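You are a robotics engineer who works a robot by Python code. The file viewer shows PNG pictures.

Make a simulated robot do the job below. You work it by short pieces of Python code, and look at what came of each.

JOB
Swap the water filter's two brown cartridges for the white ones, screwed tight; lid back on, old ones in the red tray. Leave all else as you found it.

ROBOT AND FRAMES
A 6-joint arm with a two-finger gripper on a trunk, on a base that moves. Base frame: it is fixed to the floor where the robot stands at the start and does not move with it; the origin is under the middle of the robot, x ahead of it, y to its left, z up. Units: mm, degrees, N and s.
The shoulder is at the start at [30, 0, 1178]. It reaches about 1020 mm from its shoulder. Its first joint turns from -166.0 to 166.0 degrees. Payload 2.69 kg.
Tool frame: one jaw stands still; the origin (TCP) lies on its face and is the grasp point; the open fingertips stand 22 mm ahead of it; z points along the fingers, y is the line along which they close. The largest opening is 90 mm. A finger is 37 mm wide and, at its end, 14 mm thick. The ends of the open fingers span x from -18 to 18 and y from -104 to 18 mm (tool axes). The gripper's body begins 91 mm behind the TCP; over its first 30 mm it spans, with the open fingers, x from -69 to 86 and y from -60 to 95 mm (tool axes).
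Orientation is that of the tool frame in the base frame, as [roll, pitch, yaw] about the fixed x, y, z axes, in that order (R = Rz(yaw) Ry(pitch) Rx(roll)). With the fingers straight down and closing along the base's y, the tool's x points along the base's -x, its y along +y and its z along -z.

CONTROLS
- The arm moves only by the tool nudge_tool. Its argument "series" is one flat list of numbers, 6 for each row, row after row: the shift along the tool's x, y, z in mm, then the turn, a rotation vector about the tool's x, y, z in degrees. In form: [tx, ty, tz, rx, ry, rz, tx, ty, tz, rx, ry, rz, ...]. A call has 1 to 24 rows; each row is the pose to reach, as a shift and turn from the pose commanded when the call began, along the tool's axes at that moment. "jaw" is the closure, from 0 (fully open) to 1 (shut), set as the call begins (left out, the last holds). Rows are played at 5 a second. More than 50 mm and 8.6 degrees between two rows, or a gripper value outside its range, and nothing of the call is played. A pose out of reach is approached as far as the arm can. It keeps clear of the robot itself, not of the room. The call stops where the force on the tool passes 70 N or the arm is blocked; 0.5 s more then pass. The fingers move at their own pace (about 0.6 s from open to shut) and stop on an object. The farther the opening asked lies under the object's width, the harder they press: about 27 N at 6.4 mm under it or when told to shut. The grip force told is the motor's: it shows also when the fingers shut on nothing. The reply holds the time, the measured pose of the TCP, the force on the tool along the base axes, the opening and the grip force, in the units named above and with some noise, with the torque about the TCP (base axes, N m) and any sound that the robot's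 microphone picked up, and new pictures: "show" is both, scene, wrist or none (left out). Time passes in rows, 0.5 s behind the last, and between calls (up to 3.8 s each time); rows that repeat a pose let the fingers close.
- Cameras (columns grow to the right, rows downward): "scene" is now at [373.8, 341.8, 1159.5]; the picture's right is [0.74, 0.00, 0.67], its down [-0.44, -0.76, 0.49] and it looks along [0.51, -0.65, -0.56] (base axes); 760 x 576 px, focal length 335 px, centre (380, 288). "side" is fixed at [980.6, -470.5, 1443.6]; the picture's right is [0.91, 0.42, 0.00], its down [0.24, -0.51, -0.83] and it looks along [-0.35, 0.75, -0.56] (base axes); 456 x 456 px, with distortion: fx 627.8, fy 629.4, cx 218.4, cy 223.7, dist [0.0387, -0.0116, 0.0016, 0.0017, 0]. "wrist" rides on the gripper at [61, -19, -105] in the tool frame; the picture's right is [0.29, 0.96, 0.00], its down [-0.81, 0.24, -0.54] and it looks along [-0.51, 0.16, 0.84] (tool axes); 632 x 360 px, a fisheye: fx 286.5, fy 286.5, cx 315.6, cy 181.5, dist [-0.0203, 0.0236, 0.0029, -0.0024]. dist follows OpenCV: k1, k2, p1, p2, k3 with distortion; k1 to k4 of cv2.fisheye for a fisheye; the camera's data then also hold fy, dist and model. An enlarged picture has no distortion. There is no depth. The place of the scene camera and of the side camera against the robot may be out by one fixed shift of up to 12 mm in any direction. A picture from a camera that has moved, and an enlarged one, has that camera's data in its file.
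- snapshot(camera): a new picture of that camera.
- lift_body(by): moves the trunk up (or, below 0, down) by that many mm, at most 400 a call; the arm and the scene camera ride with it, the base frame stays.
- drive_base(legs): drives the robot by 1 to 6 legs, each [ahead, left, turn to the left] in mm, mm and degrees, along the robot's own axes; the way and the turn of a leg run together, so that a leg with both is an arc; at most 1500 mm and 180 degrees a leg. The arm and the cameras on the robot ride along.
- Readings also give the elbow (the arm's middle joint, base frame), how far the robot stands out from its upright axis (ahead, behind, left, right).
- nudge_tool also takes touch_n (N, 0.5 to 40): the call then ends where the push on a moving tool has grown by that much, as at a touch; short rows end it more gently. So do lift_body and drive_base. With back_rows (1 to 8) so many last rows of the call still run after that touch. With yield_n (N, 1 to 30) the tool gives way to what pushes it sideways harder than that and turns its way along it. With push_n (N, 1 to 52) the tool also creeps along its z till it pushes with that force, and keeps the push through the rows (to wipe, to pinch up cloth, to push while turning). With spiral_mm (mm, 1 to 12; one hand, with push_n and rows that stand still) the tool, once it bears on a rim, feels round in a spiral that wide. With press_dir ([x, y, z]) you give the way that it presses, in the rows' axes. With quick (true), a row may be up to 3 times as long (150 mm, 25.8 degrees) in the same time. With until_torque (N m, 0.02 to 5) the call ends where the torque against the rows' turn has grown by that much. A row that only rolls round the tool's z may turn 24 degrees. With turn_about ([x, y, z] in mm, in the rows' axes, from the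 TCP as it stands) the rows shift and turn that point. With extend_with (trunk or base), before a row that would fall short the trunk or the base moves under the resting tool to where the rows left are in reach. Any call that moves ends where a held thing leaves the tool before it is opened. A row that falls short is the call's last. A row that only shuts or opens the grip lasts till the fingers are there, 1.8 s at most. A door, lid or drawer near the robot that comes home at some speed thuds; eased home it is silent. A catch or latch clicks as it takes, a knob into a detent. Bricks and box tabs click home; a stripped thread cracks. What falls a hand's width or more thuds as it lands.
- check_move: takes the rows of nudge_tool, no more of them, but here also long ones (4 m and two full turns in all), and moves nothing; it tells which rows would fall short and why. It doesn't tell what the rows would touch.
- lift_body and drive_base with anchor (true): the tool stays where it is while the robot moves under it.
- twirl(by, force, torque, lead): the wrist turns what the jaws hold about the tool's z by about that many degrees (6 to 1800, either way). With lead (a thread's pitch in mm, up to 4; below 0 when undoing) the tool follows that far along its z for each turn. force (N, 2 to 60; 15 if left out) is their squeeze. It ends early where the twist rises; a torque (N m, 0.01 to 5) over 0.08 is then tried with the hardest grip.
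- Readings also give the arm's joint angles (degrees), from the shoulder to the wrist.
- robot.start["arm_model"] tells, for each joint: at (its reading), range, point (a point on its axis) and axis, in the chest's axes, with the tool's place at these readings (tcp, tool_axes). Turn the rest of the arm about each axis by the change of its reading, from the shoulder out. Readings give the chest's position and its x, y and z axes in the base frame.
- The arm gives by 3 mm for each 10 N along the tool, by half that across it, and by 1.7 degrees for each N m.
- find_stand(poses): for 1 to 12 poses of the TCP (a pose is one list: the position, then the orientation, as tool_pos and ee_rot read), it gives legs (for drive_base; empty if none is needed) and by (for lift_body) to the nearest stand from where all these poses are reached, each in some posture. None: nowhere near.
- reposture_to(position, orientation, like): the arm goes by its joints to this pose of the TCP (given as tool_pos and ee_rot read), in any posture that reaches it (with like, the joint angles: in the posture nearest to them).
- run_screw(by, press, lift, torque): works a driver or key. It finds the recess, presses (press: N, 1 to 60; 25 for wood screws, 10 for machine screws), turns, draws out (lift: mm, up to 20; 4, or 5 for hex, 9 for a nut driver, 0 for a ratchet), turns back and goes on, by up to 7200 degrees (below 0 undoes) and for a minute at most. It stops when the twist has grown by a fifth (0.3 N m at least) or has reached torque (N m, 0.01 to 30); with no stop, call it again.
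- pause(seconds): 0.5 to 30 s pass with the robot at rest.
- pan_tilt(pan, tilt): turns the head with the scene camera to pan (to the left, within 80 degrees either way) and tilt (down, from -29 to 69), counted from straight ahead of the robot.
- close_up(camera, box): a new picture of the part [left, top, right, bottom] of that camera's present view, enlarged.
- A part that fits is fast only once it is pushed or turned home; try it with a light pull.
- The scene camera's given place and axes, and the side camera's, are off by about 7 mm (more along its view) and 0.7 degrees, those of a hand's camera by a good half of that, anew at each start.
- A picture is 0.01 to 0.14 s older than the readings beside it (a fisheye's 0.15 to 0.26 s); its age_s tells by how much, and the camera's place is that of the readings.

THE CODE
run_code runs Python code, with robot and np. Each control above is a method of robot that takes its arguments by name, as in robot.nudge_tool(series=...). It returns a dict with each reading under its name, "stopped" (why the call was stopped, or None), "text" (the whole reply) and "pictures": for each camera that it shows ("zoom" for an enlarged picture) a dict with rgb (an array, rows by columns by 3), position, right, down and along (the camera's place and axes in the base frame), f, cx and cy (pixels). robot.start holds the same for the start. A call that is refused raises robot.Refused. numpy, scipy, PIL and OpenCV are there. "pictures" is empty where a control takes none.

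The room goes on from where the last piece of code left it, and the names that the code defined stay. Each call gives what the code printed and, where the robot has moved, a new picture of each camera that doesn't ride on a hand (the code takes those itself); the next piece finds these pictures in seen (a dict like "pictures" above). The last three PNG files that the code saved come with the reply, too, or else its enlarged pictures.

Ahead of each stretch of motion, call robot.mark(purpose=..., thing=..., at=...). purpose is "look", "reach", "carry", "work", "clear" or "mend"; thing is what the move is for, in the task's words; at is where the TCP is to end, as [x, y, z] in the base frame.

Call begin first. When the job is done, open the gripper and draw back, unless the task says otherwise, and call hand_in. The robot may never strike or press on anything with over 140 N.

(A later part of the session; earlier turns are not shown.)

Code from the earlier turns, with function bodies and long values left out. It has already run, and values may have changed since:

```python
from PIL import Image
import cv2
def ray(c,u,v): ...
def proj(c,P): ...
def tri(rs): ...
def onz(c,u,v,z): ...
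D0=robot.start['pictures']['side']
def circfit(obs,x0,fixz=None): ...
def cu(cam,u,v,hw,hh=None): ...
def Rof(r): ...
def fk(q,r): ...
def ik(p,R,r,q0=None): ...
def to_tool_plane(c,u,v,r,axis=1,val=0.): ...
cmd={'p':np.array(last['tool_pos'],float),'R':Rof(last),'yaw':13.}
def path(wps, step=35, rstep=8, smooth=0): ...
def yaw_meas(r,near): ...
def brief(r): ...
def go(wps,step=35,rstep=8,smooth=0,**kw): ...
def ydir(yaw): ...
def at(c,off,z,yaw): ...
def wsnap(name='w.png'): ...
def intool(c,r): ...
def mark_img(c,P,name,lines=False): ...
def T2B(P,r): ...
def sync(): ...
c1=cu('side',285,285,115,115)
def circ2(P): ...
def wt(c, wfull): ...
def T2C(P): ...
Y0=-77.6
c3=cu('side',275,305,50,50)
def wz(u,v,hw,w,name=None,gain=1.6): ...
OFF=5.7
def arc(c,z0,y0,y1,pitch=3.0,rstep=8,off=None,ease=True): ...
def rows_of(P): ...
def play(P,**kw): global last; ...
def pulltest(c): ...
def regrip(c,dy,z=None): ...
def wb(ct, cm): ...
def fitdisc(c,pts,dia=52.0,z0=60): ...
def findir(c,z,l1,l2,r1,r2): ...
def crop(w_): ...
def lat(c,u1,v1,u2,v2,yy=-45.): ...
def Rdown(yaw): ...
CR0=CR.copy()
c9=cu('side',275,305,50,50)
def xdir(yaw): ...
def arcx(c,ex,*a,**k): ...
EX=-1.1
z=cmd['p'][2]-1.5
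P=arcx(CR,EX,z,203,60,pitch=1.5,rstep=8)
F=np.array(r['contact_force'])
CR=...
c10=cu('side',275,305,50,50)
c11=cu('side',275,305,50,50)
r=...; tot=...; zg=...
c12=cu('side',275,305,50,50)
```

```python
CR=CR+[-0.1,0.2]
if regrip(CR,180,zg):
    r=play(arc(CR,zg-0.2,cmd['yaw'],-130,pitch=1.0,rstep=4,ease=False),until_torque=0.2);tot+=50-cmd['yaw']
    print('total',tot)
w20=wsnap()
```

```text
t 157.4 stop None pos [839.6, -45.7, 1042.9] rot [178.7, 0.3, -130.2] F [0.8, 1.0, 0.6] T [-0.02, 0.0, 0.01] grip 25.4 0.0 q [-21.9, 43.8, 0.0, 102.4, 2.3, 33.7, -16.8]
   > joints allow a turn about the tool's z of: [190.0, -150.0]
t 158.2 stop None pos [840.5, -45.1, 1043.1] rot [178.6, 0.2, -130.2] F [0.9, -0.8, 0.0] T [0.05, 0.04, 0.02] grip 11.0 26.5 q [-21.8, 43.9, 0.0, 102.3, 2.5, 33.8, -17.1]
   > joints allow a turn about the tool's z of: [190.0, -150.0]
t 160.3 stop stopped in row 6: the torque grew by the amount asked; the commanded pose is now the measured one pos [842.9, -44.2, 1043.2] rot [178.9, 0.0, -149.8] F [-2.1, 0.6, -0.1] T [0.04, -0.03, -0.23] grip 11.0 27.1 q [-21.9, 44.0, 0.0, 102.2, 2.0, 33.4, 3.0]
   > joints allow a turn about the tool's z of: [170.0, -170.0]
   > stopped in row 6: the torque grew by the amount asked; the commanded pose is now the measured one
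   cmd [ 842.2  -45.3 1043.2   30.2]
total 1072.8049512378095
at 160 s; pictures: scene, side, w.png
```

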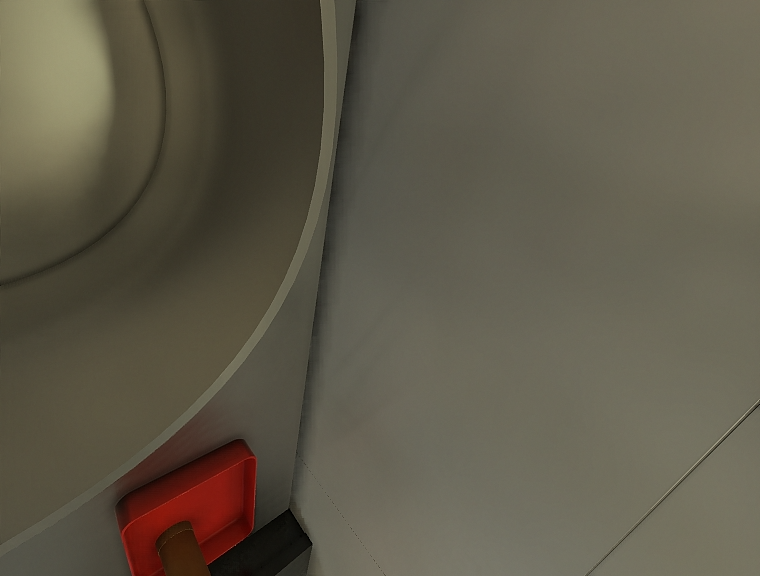

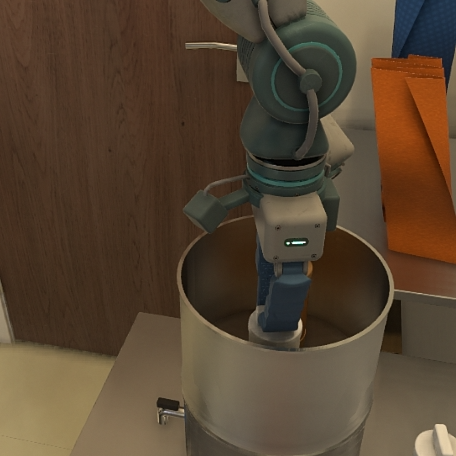

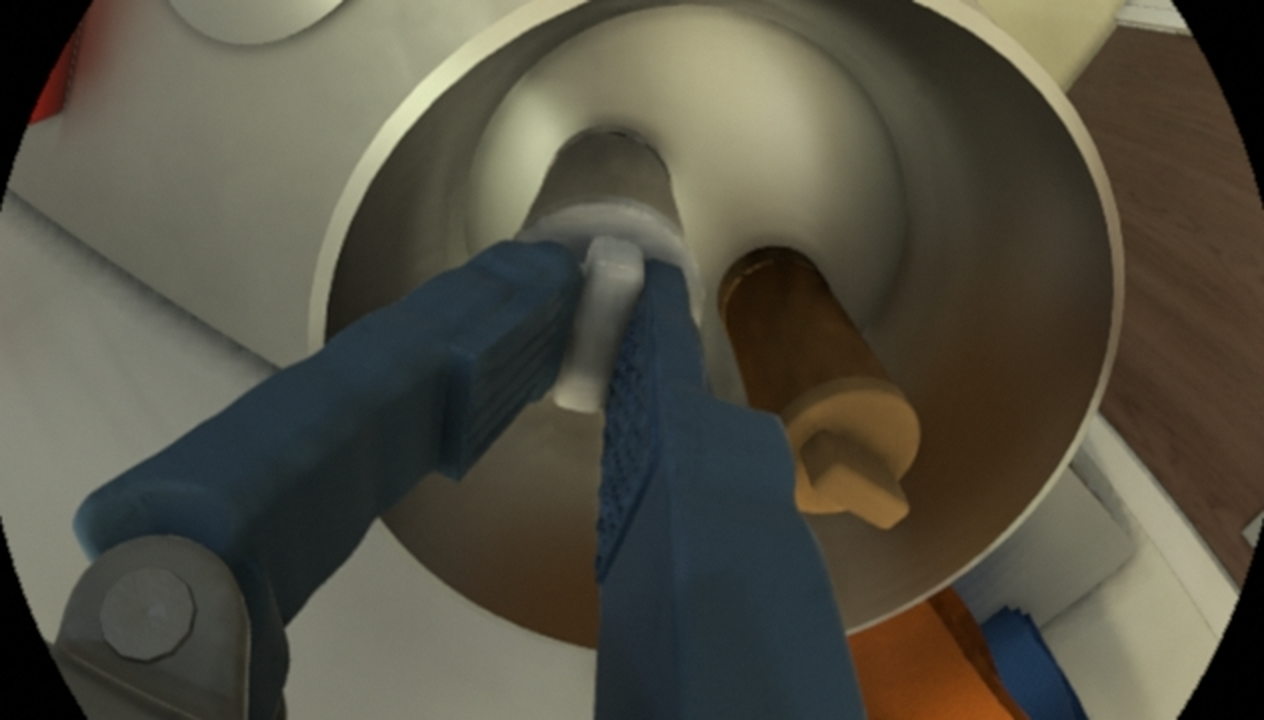

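```python
def snug(c,goal,step=2.5,n=8):
    for i in range(n):
        y=cmd['yaw'];z=cmd['p'][2]
        r=play([at(c,OFF,z,y-step/2),at(c,OFF,z,y-step)])
        print('  yaw cmd',round(cmd['yaw'],1),'meas',round(yaw_meas(r,y),1),'Tz',r['wrist_torque'][2])
        if r['stopped'] or r['wrist_torque'][2]>goal or r['grip_width']>12.5: break
snug(CR,0.45,step=2,n=5)
w20=wsnap()
```

```text
t 161.0 stop None pos [843.0, -44.2, 1043.2] rot [178.9, 0.0, -150.9] F [-3.1, 0.2, -0.7] T [0.05, -0.04, 0.21] grip 11.0 26.9 q [-21.9, 44.0, 0.0, 102.2, 1.9, 33.4, 4.2]
   > joints allow a turn about the tool's z of: [160.0, -170.0]
  yaw cmd 28.2 meas 29.1 Tz 0.21
t 161.6 stop None pos [843.1, -44.1, 1043.2] rot [179.1, 0.1, -152.8] F [-1.0, 1.2, 0.4] T [0.03, -0.05, 0.23] grip 11.0 26.7 q [-21.9, 44.0, 0.0, 102.2, 1.9, 33.4, 6.2]
   > joints allow a turn about the tool's z of: [160.0, -180.0]
  yaw cmd 26.2 meas 27.2 Tz 0.23
t 162.2 stop None pos [843.3, -44.0, 1043.2] rot [179.0, 0.1, -154.6] F [-1.5, 0.0, -0.5] T [0.05, -0.06, 0.24] grip 11.0 27.0 q [-21.9, 44.0, 0.0, 102.2, 1.8, 33.3, 8.2]
   > joints allow a turn about the tool's z of: [160.0, -180.0]
  yaw cmd 24.2 meas 25.4 Tz 0.24
t 162.8 stop None pos [842.8, -42.8, 1043.9] rot [179.0, 0.1, -156.7] F [-1.7, 0.4, -0.1] T [0.07, -0.03, 0.26] grip 11.0 26.8 q [-22.0, 44.0, 0.0, 102.2, 1.8, 33.3, 10.3]
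   > joints allow a turn about the tool's z of: [160.0, -180.0]
  yaw cmd 22.2 meas 23.3 Tz 0.26
t 163.5 stop None pos [842.8, -42.7, 1043.9] rot [179.2, 0.0, -157.9] F [-0.7, -1.0, 0.2] T [0.06, 0.01, 0.79] grip 11.0 27.3 q [-22.0, 44.0, 0.0, 102.1, 1.7, 33.4, 11.6]
   > joints allow a turn about the tool's z of: [160.0, -180.0]
  yaw cmd 20.2 meas 22.1 Tz 0.79
at 163 s; pictures: scene, side, w.png
```

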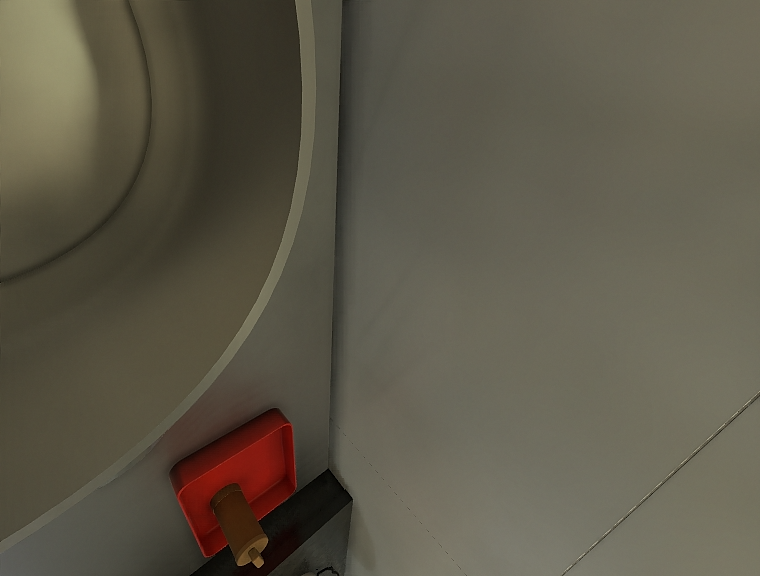

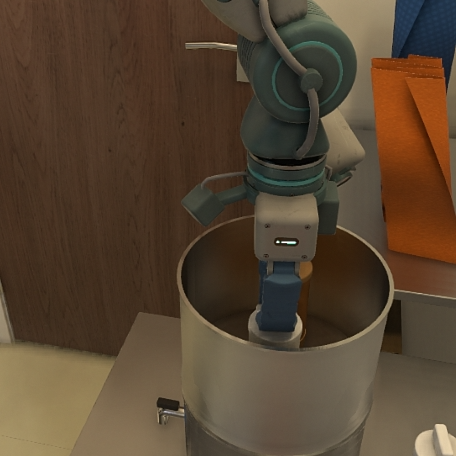

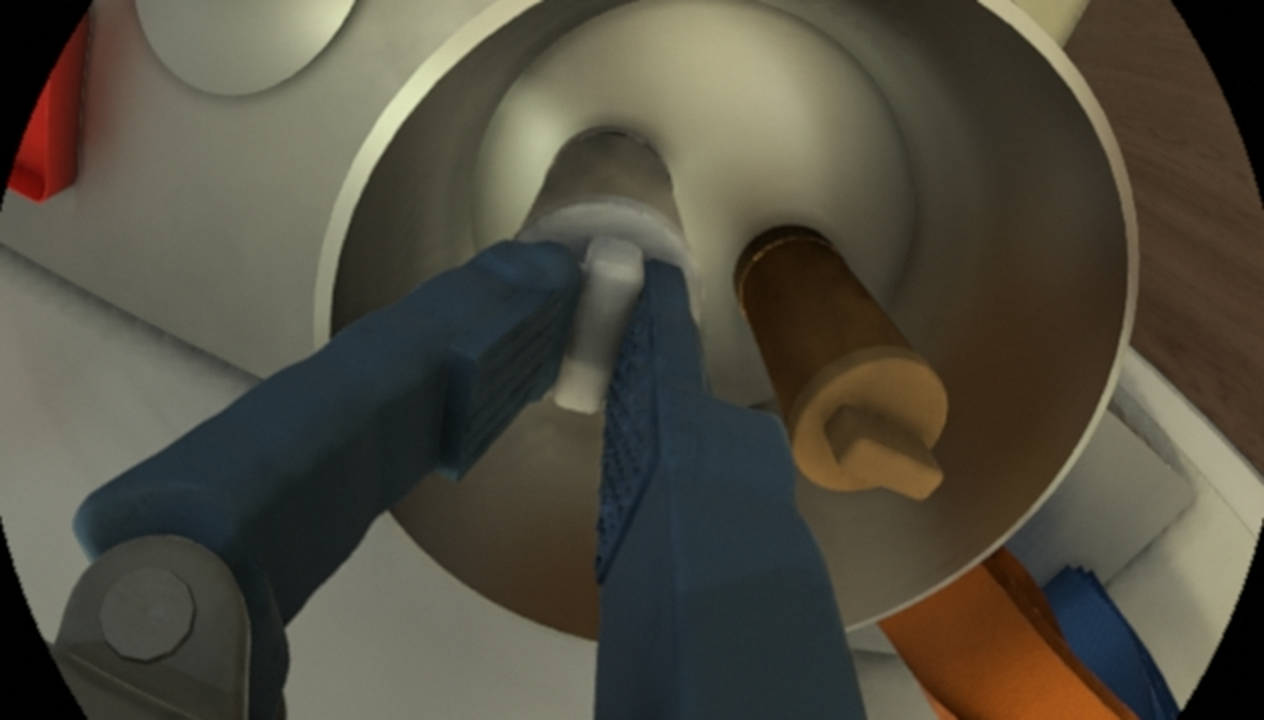

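```python
z=cmd['p'][2];y=22.5;print(z,CR)
CL=CR+[-20.1,89.6]
robot.mark(purpose='clear',thing="white cartridge",at=list(at(CR,7,z+28,y)[:3]))
play([at(CR,OFF,z,21.5),at(CR,6.8,z+1,y),at(CR,7.2,z+13,y),at(CR,7.2,z+28,y)],jaw=0.7)
robot.mark(purpose='reach',thing="brown cartridge",at=list(at(CL,OFF,z,Y0)[:3]))
go([at(CR+[-2,9],7.2,z+40,y-8),at(CL,8,z+38,Y0),at(CL,8,z+28,Y0)],step=20,rstep=8.4)
r=go([at(CL,7.5,z+1.5,Y0)],step=6,touch_n=3)
ZL=z
```

```text
1043.2489716179043 [845.04838404 -50.20719003]
t 164.7 stop None pos [842.4, -42.5, 1072.2] rot [179.1, -0.1, -157.2] F [-1.2, 0.7, -0.4] T [0.01, 0.0, -0.02] grip 27.3 0.0 q [-22.1, 41.1, 0.0, 102.1, 1.5, 36.5, 11.0]
   > joints allow a turn about the tool's z of: [160.0, -180.0]
t 167.9 stop None pos [831.9, 42.8, 1070.3] rot [178.9, 0.2, 102.9] F [-0.1, -0.6, -0.3] T [-0.01, 0.0, 0.01] grip 27.3 0.1 q [-30.0, 45.4, 0.0, 92.9, -0.9, 40.7, 120.7]
   > joints allow a turn about the tool's z of: [50.0, -290.0]
t 169.3 stop stopped in row 4: the force on the tool changed by as much as was asked; the commanded pose now lies on the row's line, as far along as the tool got pos [831.5, 42.7, 1061.4] rot [179.0, 0.0, 103.1] F [0.0, 0.4, 2.4] T [0.06, 0.03, -0.02] grip 27.3 0.1 q [-29.9, 46.4, 0.0, 92.8, -0.8, 39.8, 120.5]
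   > joints allow a turn about the tool's z of: [50.0, -290.0]
   > stopped in row 4: the force on the tool changed by as much as was asked; the commanded pose now lies on the row's line, as far along as the tool got
   cmd [ 832.6   41.1 1061.5  -77.6]
at 169 s; pictures: scene, side
```

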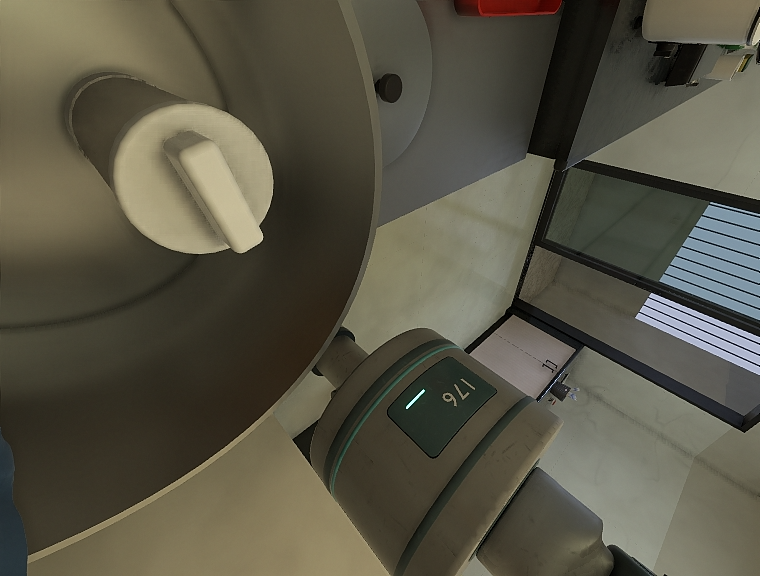

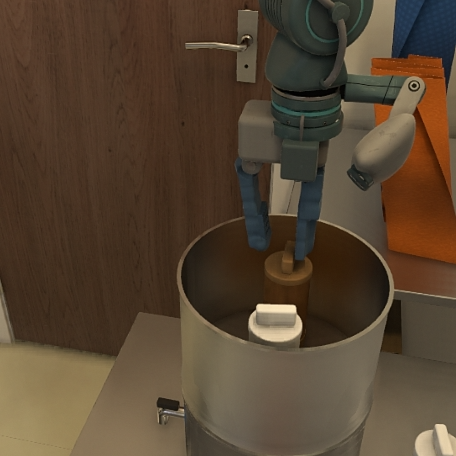

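```python
w21=robot.snapshot(camera='wrist')['pictures']['wrist']
f21=wz(300,155,60,w21,'a.png',1.6);b21=wz(305,85,40,w21,'b.png',1.6)
d0=cu('side',288,255,50,50);Image.fromarray(d0['rgb']).resize((912,912),Image.LANCZOS).save('c.png')
```

```text
at 169 s; pictures: a.png, b.png, c.png
```

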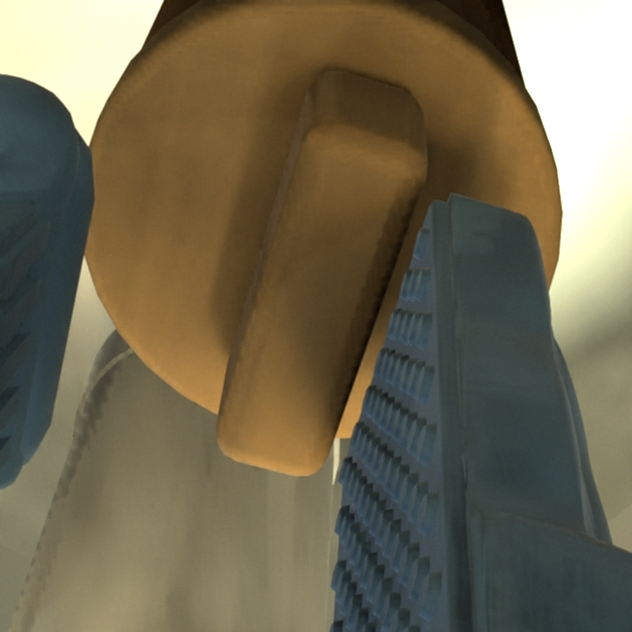

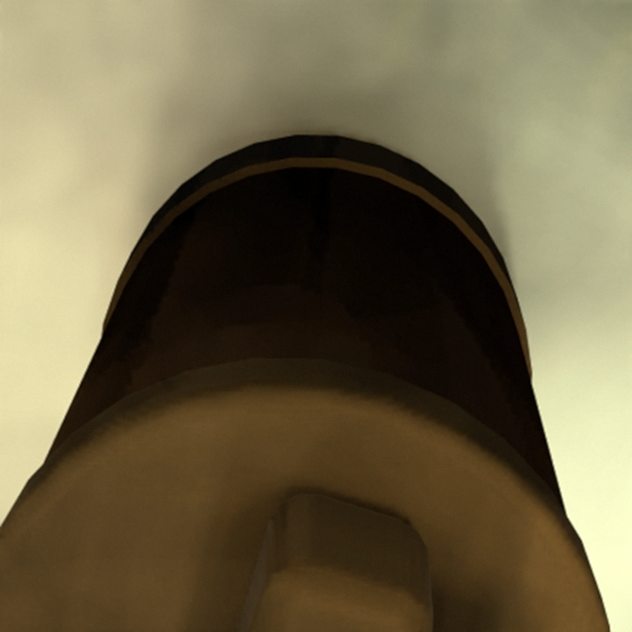

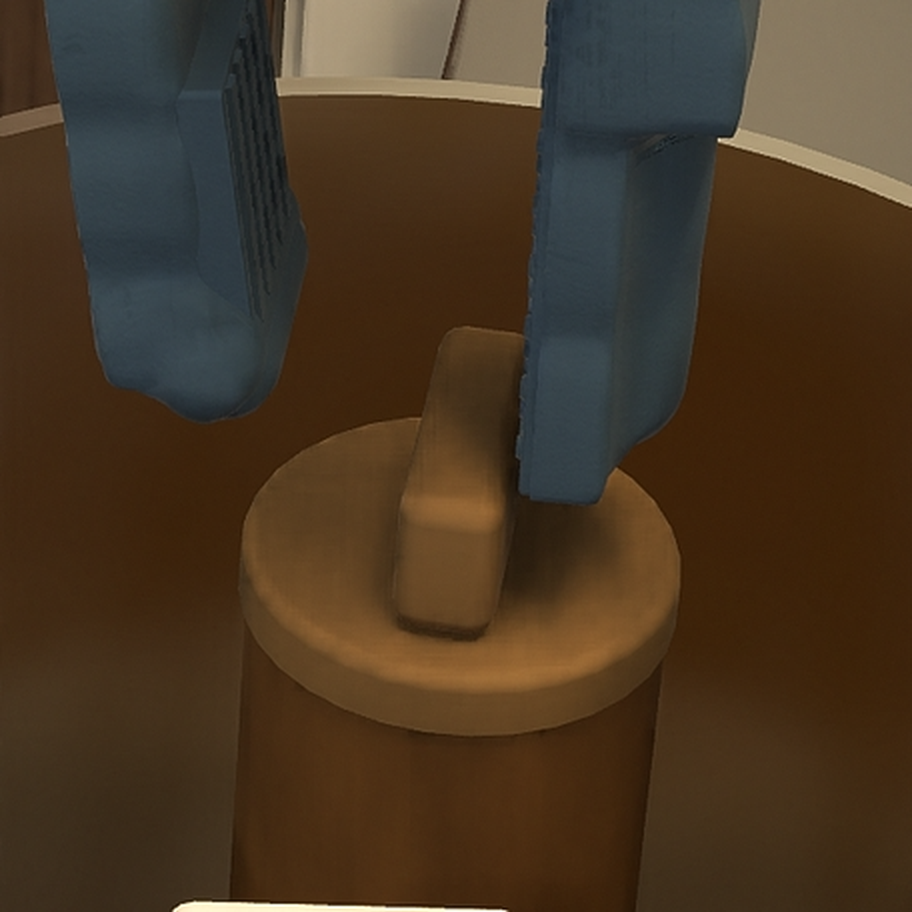

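```python
pts=[(86,262),(118,333),(165,385),(215,415),(345,439),(552,285),(562,215),(548,140),(92,140)]
D,e=fitdisc(f21,pts,z0=35);a=findir(f21,D[2]-17,(300,125),(218,430),(425,185),(327,455));print(D,e,a,circ2([onz(f21,*p,37.3) for p in pts]))
cmd.update(yaw=-77.0,R=Rdown(-77.0))
cc=circ2([onz(f21,*p,37.3) for p in pts])[0]
CLn=T2C([cc[0]-1.2,cc[1]+0.5,37.3])[:2];print(CLn,CL)
assert np.linalg.norm(CLn-CL)<4
CL=CLn;z=cmd['p'][2]
play([at(CL,8,z+0.5,Y0),at(CL,8,z-3,Y0),at(CL,7.8,z-9,Y0),at(CL,7.2,z-14,Y0),at(CL,6.8,z-17.3,Y0)],touch_n=3)
print(cmd['p'])
```

```text
[ 0.97031696 -7.26009065 37.88518836] 0.11372789422408776 0.7083143406561394 (array([ 1.22510704, -7.30065773]), np.float64(25.89388794301246), np.float64(0.11326374419358451))
[826.58602448  39.7126487 ] [824.94838404  39.39280997]
t 170.8 stop None pos [832.5, 42.5, 1043.2] rot [179.1, 0.2, 102.5] F [0.4, -0.1, -0.4] T [0.01, 0.0, 0.04] grip 27.3 0.0 q [-29.9, 48.1, 0.0, 92.6, -0.9, 38.3, 121.0]
   > joints allow a turn about the tool's z of: [50.0, -290.0]
[ 833.22739597   41.17284892 1044.23363028]
at 171 s; pictures: scene, side
```

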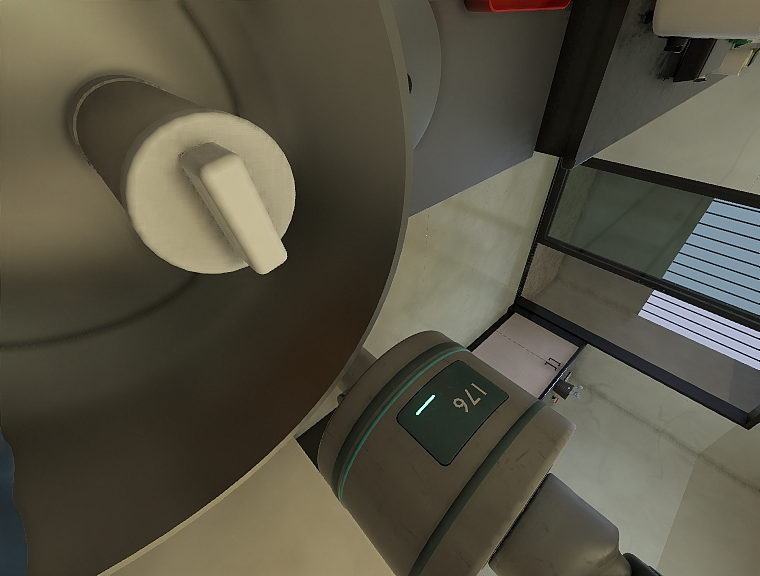

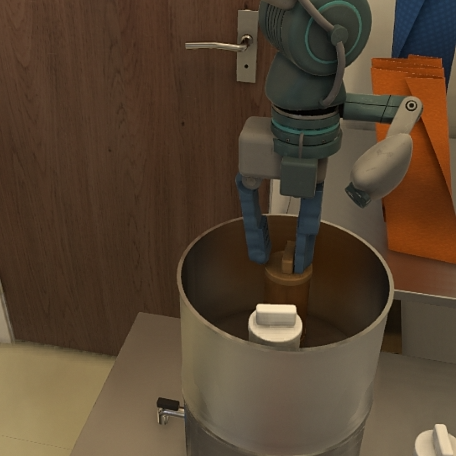

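```python
zg=cmd['p'][2]-0.3;ZL=zg
r=play([at(CL,OFF,zg,Y0)]*2,jaw=1.0)
assert 10<r['grip_width']<13
F1=np.array(r['contact_force'])
robot.mark(purpose='work',thing="brown cartridge",at=list(at(CL,OFF,zg+6,122)[:3]))
CL=CL+0.1*F1[:2]
r=play([at(CL,OFF,zg,Y0+1.5),at(CL,OFF,zg,Y0+4)])
r=play(arc(CL,zg,cmd['yaw'],102.4,pitch=1.5,rstep=14),until_torque=1.5)
F=np.array(r['contact_force'])
if not r['stopped'] and np.linalg.norm(F)<14:
    CL=CL+0.07*F[:2]
    r=play(arc(CL,cmd['p'][2],cmd['yaw'],211,pitch=1.5,rstep=14),until_torque=1.5)
print(CL,cmd['p'])
w22=wsnap()
```

```text
t 171.5 stop None pos [831.5, 41.6, 1042.0] rot [179.0, -0.5, 101.9] F [-0.1, 1.1, 1.2] T [0.03, -0.1, -0.08] grip 11.2 27.6 q [-29.7, 48.0, 0.0, 93.1, -0.2, 37.7, 121.0]
   > joints allow a turn about the tool's z of: [50.0, -290.0]
t 172.2 stop None pos [831.4, 41.9, 1042.0] rot [178.9, -0.4, 105.7] F [-1.0, 0.3, 0.0] T [0.06, -0.05, -0.23] grip 11.2 27.0 q [-29.7, 47.9, 0.0, 93.1, -0.2, 37.6, 117.2]
   > joints allow a turn about the tool's z of: [50.0, -290.0]
t 175.4 stop None pos [821.2, 39.4, 1044.6] rot [179.2, -0.1, -77.3] F [3.2, 0.2, -0.2] T [-0.31, -0.12, -0.02] grip 11.2 27.0 q [-30.2, 47.6, 0.0, 93.7, 0.4, 39.2, -59.8]
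   > joints allow a turn about the tool's z of: [230.0, -110.0]
t 177.5 stop None pos [828.4, 36.9, 1044.7] rot [179.1, -0.1, 30.9] F [1.7, 0.7, -0.3] T [0.02, -0.05, -0.05] grip 11.2 26.8 q [-29.8, 47.6, 0.0, 93.5, -1.4, 38.7, -166.9]
   > joints allow a turn about the tool's z of: [340.0, 0.0]
[826.80002448  39.8366487 ] [ 829.7357415    34.95079508 1045.11946362]
at 177 s; pictures: scene, side, w.png
```

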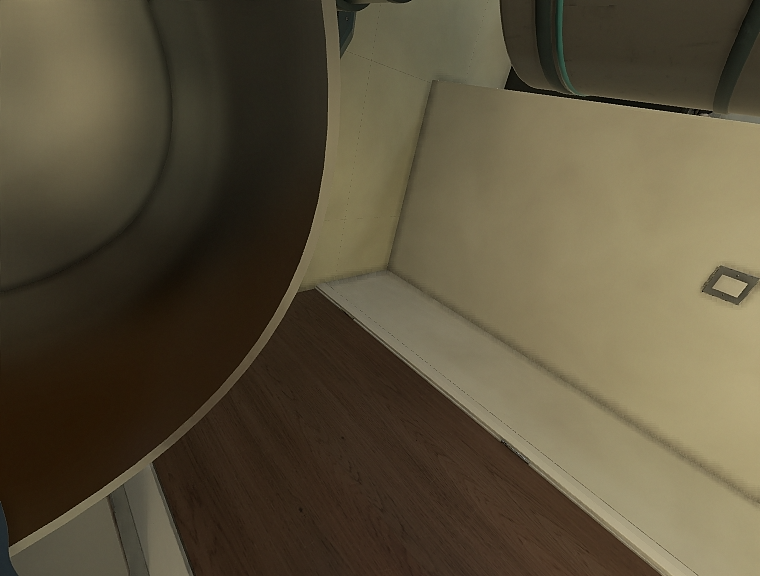

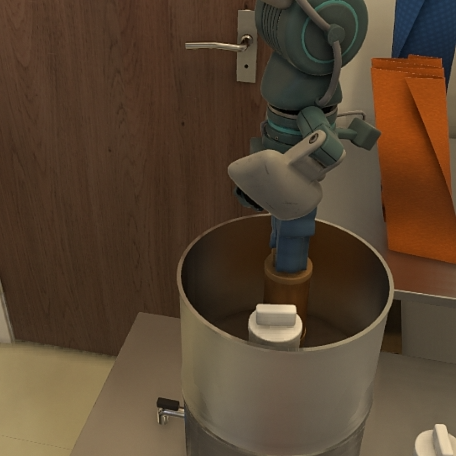

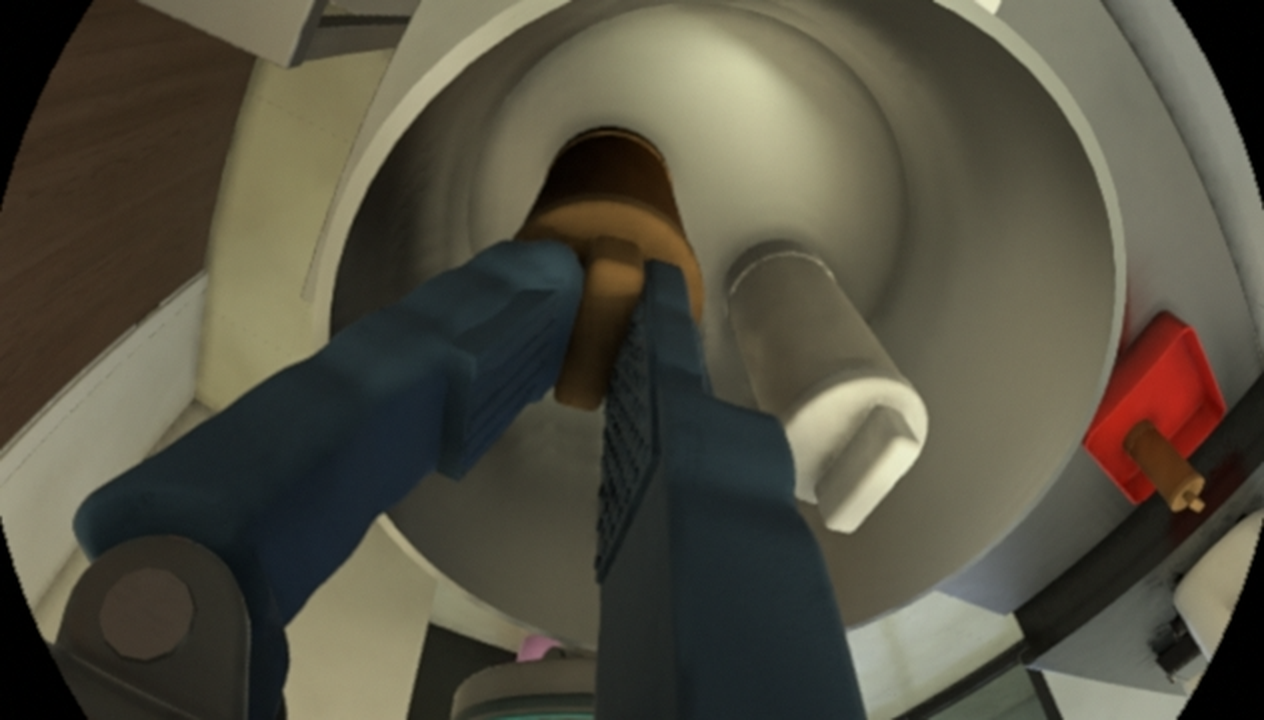

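```python
CL=CL+[0.15,0.05]
zg=cmd['p'][2];tot=288.6
for i in range(4):
    if not regrip(CL,-180,zg): break
    r=play(arc(CL,zg,cmd['yaw'],211,pitch=5.5,rstep=14),until_torque=1.5);tot+=180;zg+=0.75
    print('total',tot)
    if r['stopped'] or r['contact_force'][2]>-2.5: break
w22=wsnap()
d1=cu('side',288,255,50,50)
Image.fromarray(np.hstack([c['rgb'][150:410,80:380] for c in (d0,d1)])).resize((1200,520),Image.LANCZOS).save('c.png')
```

```text
t 181.6 stop None pos [822.3, 47.2, 1044.8] rot [179.0, 0.0, -149.2] F [-1.4, -0.3, 0.2] T [-0.02, 0.03, 0.0] grip 25.2 0.1 q [-30.2, 47.8, 0.0, 93.0, 1.6, 38.8, 11.1]
   > joints allow a turn about the tool's z of: [160.0, -180.0]
t 182.6 stop None pos [823.5, 45.9, 1045.2] rot [178.9, 0.2, -149.1] F [-1.9, -0.5, -0.2] T [0.13, -0.03, 0.0] grip 11.2 26.7 q [-30.1, 47.8, 0.0, 93.4, 1.7, 38.3, 10.9]
   > joints allow a turn about the tool's z of: [160.0, -180.0]
t 185.8 stop None pos [829.3, 36.9, 1044.6] rot [179.2, 0.2, 30.7] F [1.9, 2.4, -2.4] T [-0.14, 0.23, -0.06] grip 11.2 26.5 q [-29.8, 47.6, 0.0, 93.4, -1.4, 39.1, -166.9]
   > joints allow a turn about the tool's z of: [340.0, 0.0]
total 468.6
at 186 s; pictures: scene, side, w.png, c.png
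```

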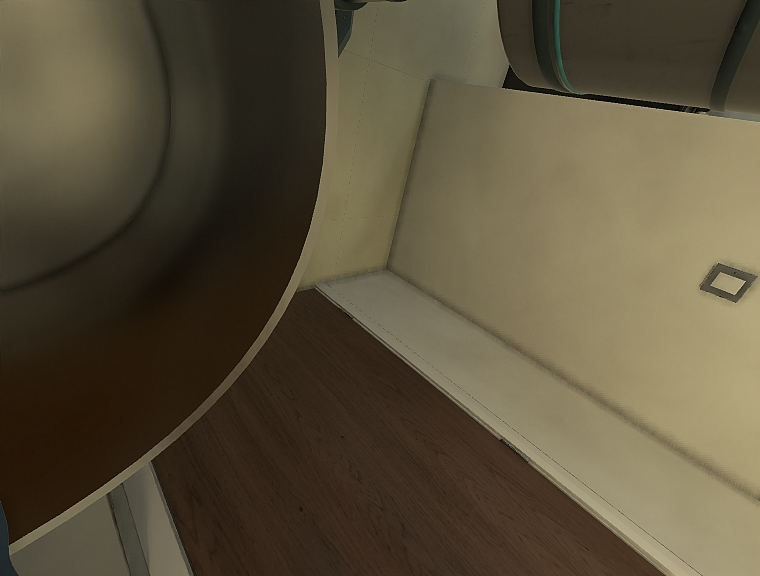

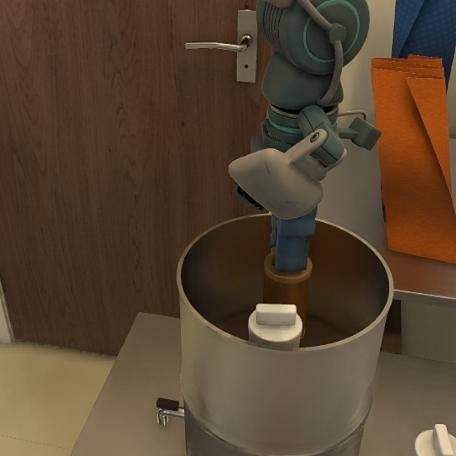

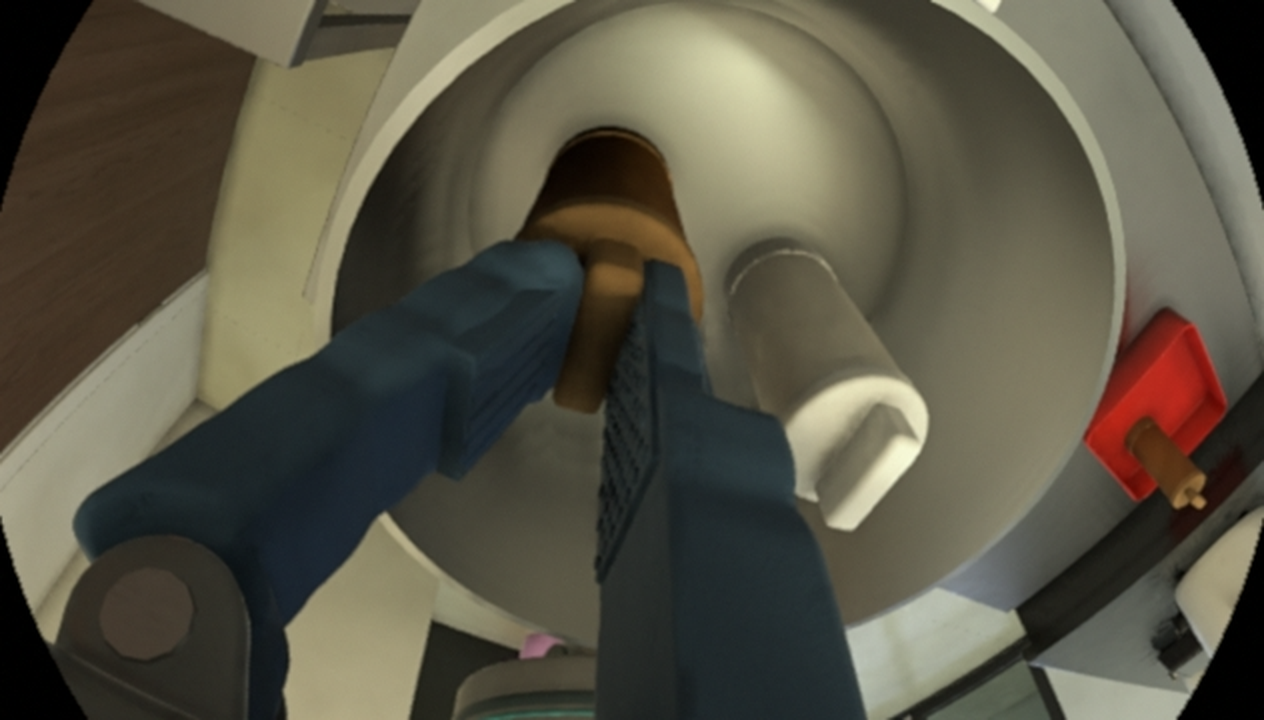

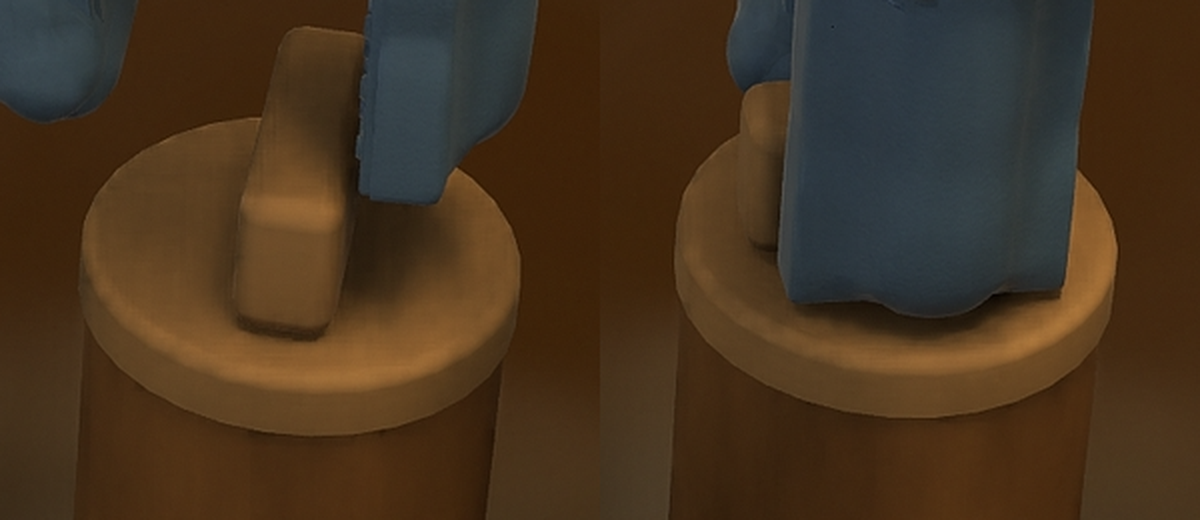

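```python
c13=cu('side',285,285,115,115)
a=cv2.cvtColor(c1['rgb'],cv2.COLOR_RGB2GRAY);b=cv2.cvtColor(c13['rgb'],cv2.COLOR_RGB2GRAY)
Image.fromarray(np.dstack([a,b,b])).resize((1140,1140),Image.LANCZOS).save('a.png')
a=cv2.cvtColor(D0['rgb'],cv2.COLOR_RGB2GRAY);b=cv2.cvtColor(seen['side']['rgb'],cv2.COLOR_RGB2GRAY)
Image.fromarray(np.dstack([a,b,b])[380:440,140:210]).resize((700,600),Image.LANCZOS).save('b.png')
```

```text
at 186 s; pictures: a.png, b.png
```

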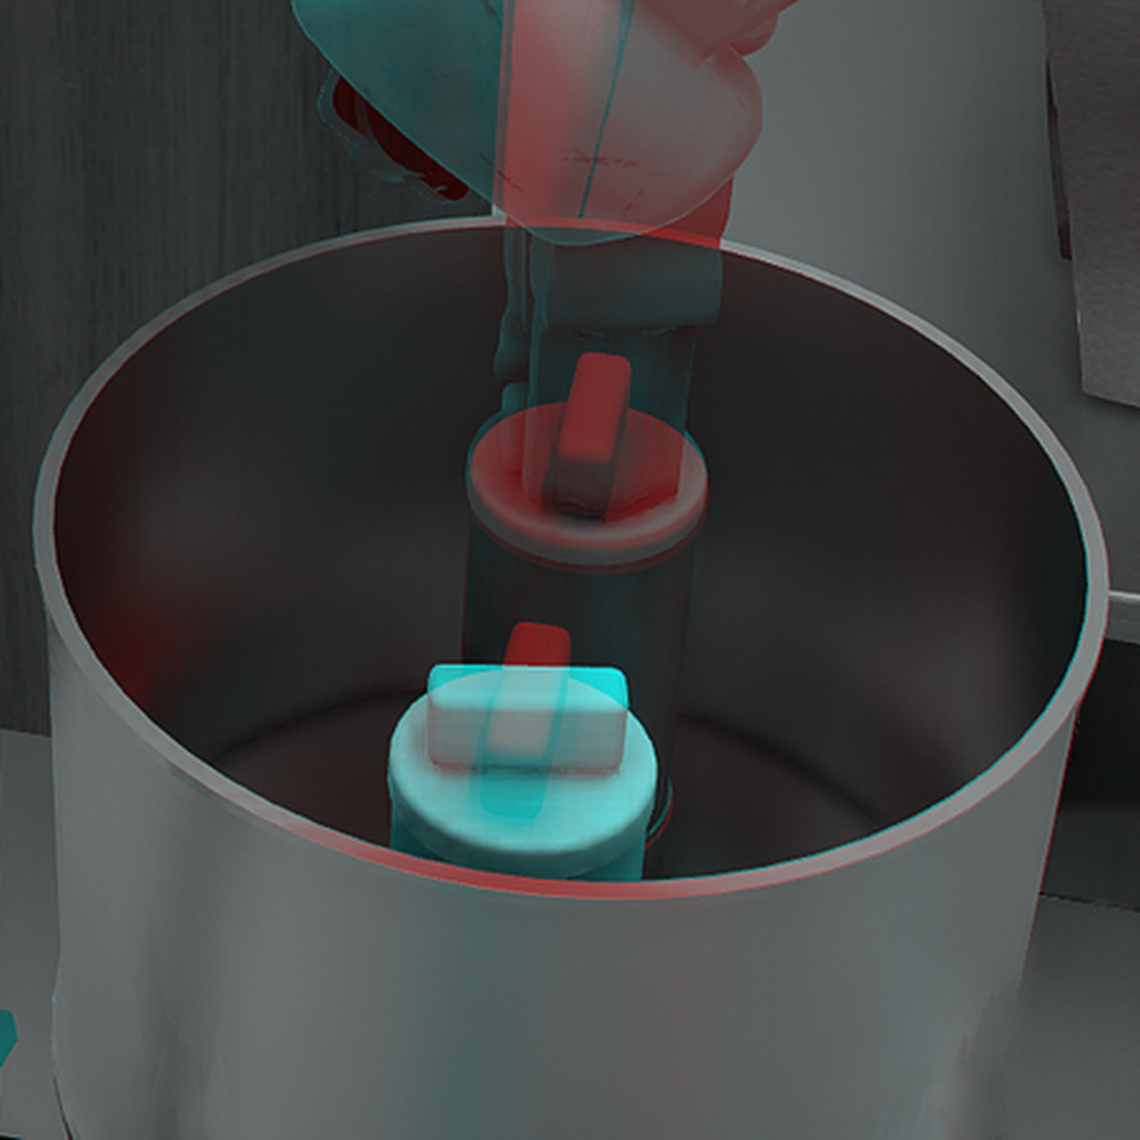

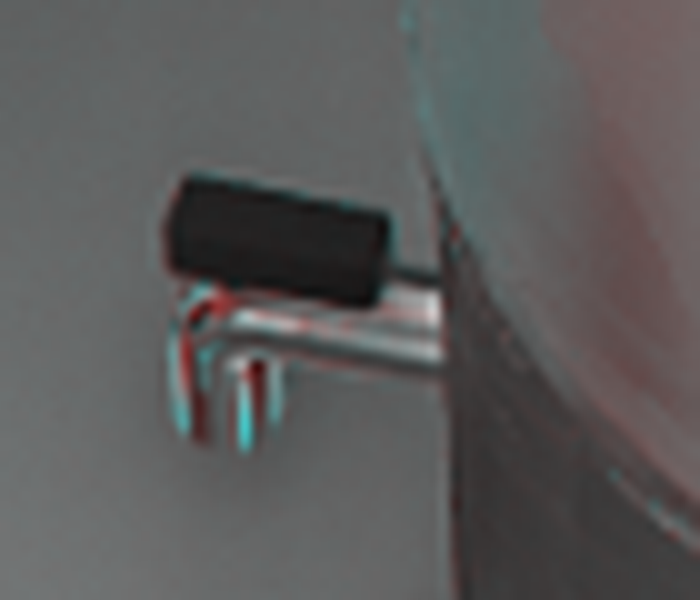

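```python
zg+=0.4;good=True
for i in range(3):
    if not regrip(CL,-180,zg): good=False;break
    r=play(arc(CL,zg,cmd['yaw'],211,pitch=3,rstep=14),until_torque=1.5);tot+=180;zg+=0.75
    print('total',tot)
    if r['stopped'] or np.linalg.norm(r['contact_force'])>12: good=False;break
d2=cu('side',288,255,50,50)
if good and regrip(CL,-180,zg):
    r=play(arc(CL,zg,cmd['yaw'],135,pitch=9,rstep=14),until_torque=1.5);tot+=104
print(tot,cmd['p'],zg)
w22=wsnap()
d3=cu('side',288,255,50,50)
Image.fromarray(np.hstack([c['rgb'][150:410,80:380] for c in (d0,d2,d3)])).resize((1800,520),Image.LANCZOS).save('c.png')
```

```text
t 189.7 stop None pos [822.6, 46.3, 1047.0] rot [178.8, 0.0, -149.0] F [0.4, 0.2, 0.3] T [-0.01, 0.01, 0.01] grip 25.1 0.1 q [-30.1, 47.7, 0.0, 93.2, 1.8, 38.7, 10.7]
   > joints allow a turn about the tool's z of: [160.0, -180.0]
t 190.7 stop None pos [822.9, 46.1, 1046.7] rot [178.7, -0.1, -148.9] F [0.9, 1.7, 0.3] T [0.08, 0.06, -0.01] grip 11.4 27.1 q [-30.0, 47.7, 0.0, 93.2, 2.1, 38.7, 10.4]
   > joints allow a turn about the tool's z of: [160.0, -180.0]
t 193.9 stop None pos [828.5, 37.7, 1046.9] rot [179.1, 0.1, 30.9] F [-0.3, 2.9, 0.4] T [-0.06, 0.18, -0.04] grip 11.4 27.3 q [-29.8, 47.5, 0.0, 93.5, -1.3, 39.1, -167.2]
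   > joints allow a turn about the tool's z of: [340.0, 0.0]
total 648.6
t 198.2 stop None pos [822.5, 45.9, 1047.4] rot [178.9, 0.3, -149.0] F [-0.4, 1.0, -0.4] T [0.02, 0.0, -0.02] grip 25.2 0.1 q [-30.2, 47.4, 0.0, 93.5, 1.6, 38.3, 10.9]
   > joints allow a turn about the tool's z of: [160.0, -180.0]
t 199.2 stop None pos [822.9, 45.8, 1047.1] rot [178.8, 0.3, -149.0] F [-0.6, 0.7, 1.4] T [0.09, 0.07, -0.02] grip 11.0 26.5 q [-30.1, 47.5, 0.0, 93.4, 1.8, 38.4, 10.7]
   > joints allow a turn about the tool's z of: [160.0, -180.0]
t 202.4 stop None pos [829.4, 37.0, 1047.2] rot [179.1, 0.3, 30.9] F [-2.1, 2.3, 0.0] T [-0.06, 0.24, -0.03] grip 11.0 26.9 q [-29.7, 47.5, 0.0, 93.2, -1.2, 39.5, -167.3]
   > joints allow a turn about the tool's z of: [340.0, 0.0]
total 828.6
t 207.4 stop None pos [821.8, 47.0, 1047.8] rot [179.0, 0.0, -149.1] F [0.6, 0.1, 0.3] T [-0.01, 0.02, -0.01] grip 25.1 0.0 q [-30.2, 47.5, 0.0, 93.2, 1.6, 38.9, 11.2]
   > joints allow a turn about the tool's z of: [160.0, -180.0]
t 208.2 stop None pos [822.5, 46.7, 1046.6] rot [178.8, 0.0, -149.0] F [1.2, 1.3, 0.3] T [0.06, 0.02, 0.03] grip 11.2 27.7 q [-30.1, 47.6, 0.0, 93.2, 1.7, 38.9, 10.9]
   > joints allow a turn about the tool's z of: [160.0, -180.0]
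t 211.3 stop None pos [828.0, 36.4, 1047.5] rot [179.1, 0.1, 30.9] F [-1.5, 0.3, 0.1] T [-0.07, 0.19, 0.02] grip 11.2 26.4 q [-29.8, 47.4, 0.0, 93.3, -1.4, 39.3, -166.9]
   > joints allow a turn about the tool's z of: [340.0, 0.0]
total 1008.6
t 215.8 stop None pos [823.0, 46.4, 1048.3] rot [178.9, 0.1, -149.1] F [0.0, 1.0, 0.9] T [-0.01, 0.03, 0.02] grip 25.0 0.0 q [-30.2, 47.3, 0.0, 93.4, 1.7, 38.6, 11.1]
   > joints allow a turn about the tool's z of: [160.0, -180.0]
t 216.8 stop None pos [822.6, 47.2, 1047.7] rot [178.8, 0.0, -149.1] F [-2.4, -0.7, 1.4] T [0.07, 0.02, 0.02] grip 11.3 27.2 q [-30.1, 47.4, 0.0, 93.4, 1.8, 38.6, 10.8]
   > joints allow a turn about the tool's z of: [160.0, -180.0]
t 219.0 stop None pos [821.1, 37.5, 1049.7] rot [179.1, 0.2, -45.1] F [-0.2, -0.2, -2.6] T [0.01, 0.01, -0.04] grip 11.3 26.9 q [-29.9, 47.0, 0.0, 93.8, 0.2, 39.9, -92.2]
   > joints allow a turn about the tool's z of: [260.0, -80.0]
1112.6 [ 822.91951582   35.85614005 1051.11946362] 1048.519463615904
at 219 s; pictures: scene, side, w.png, c.png
```

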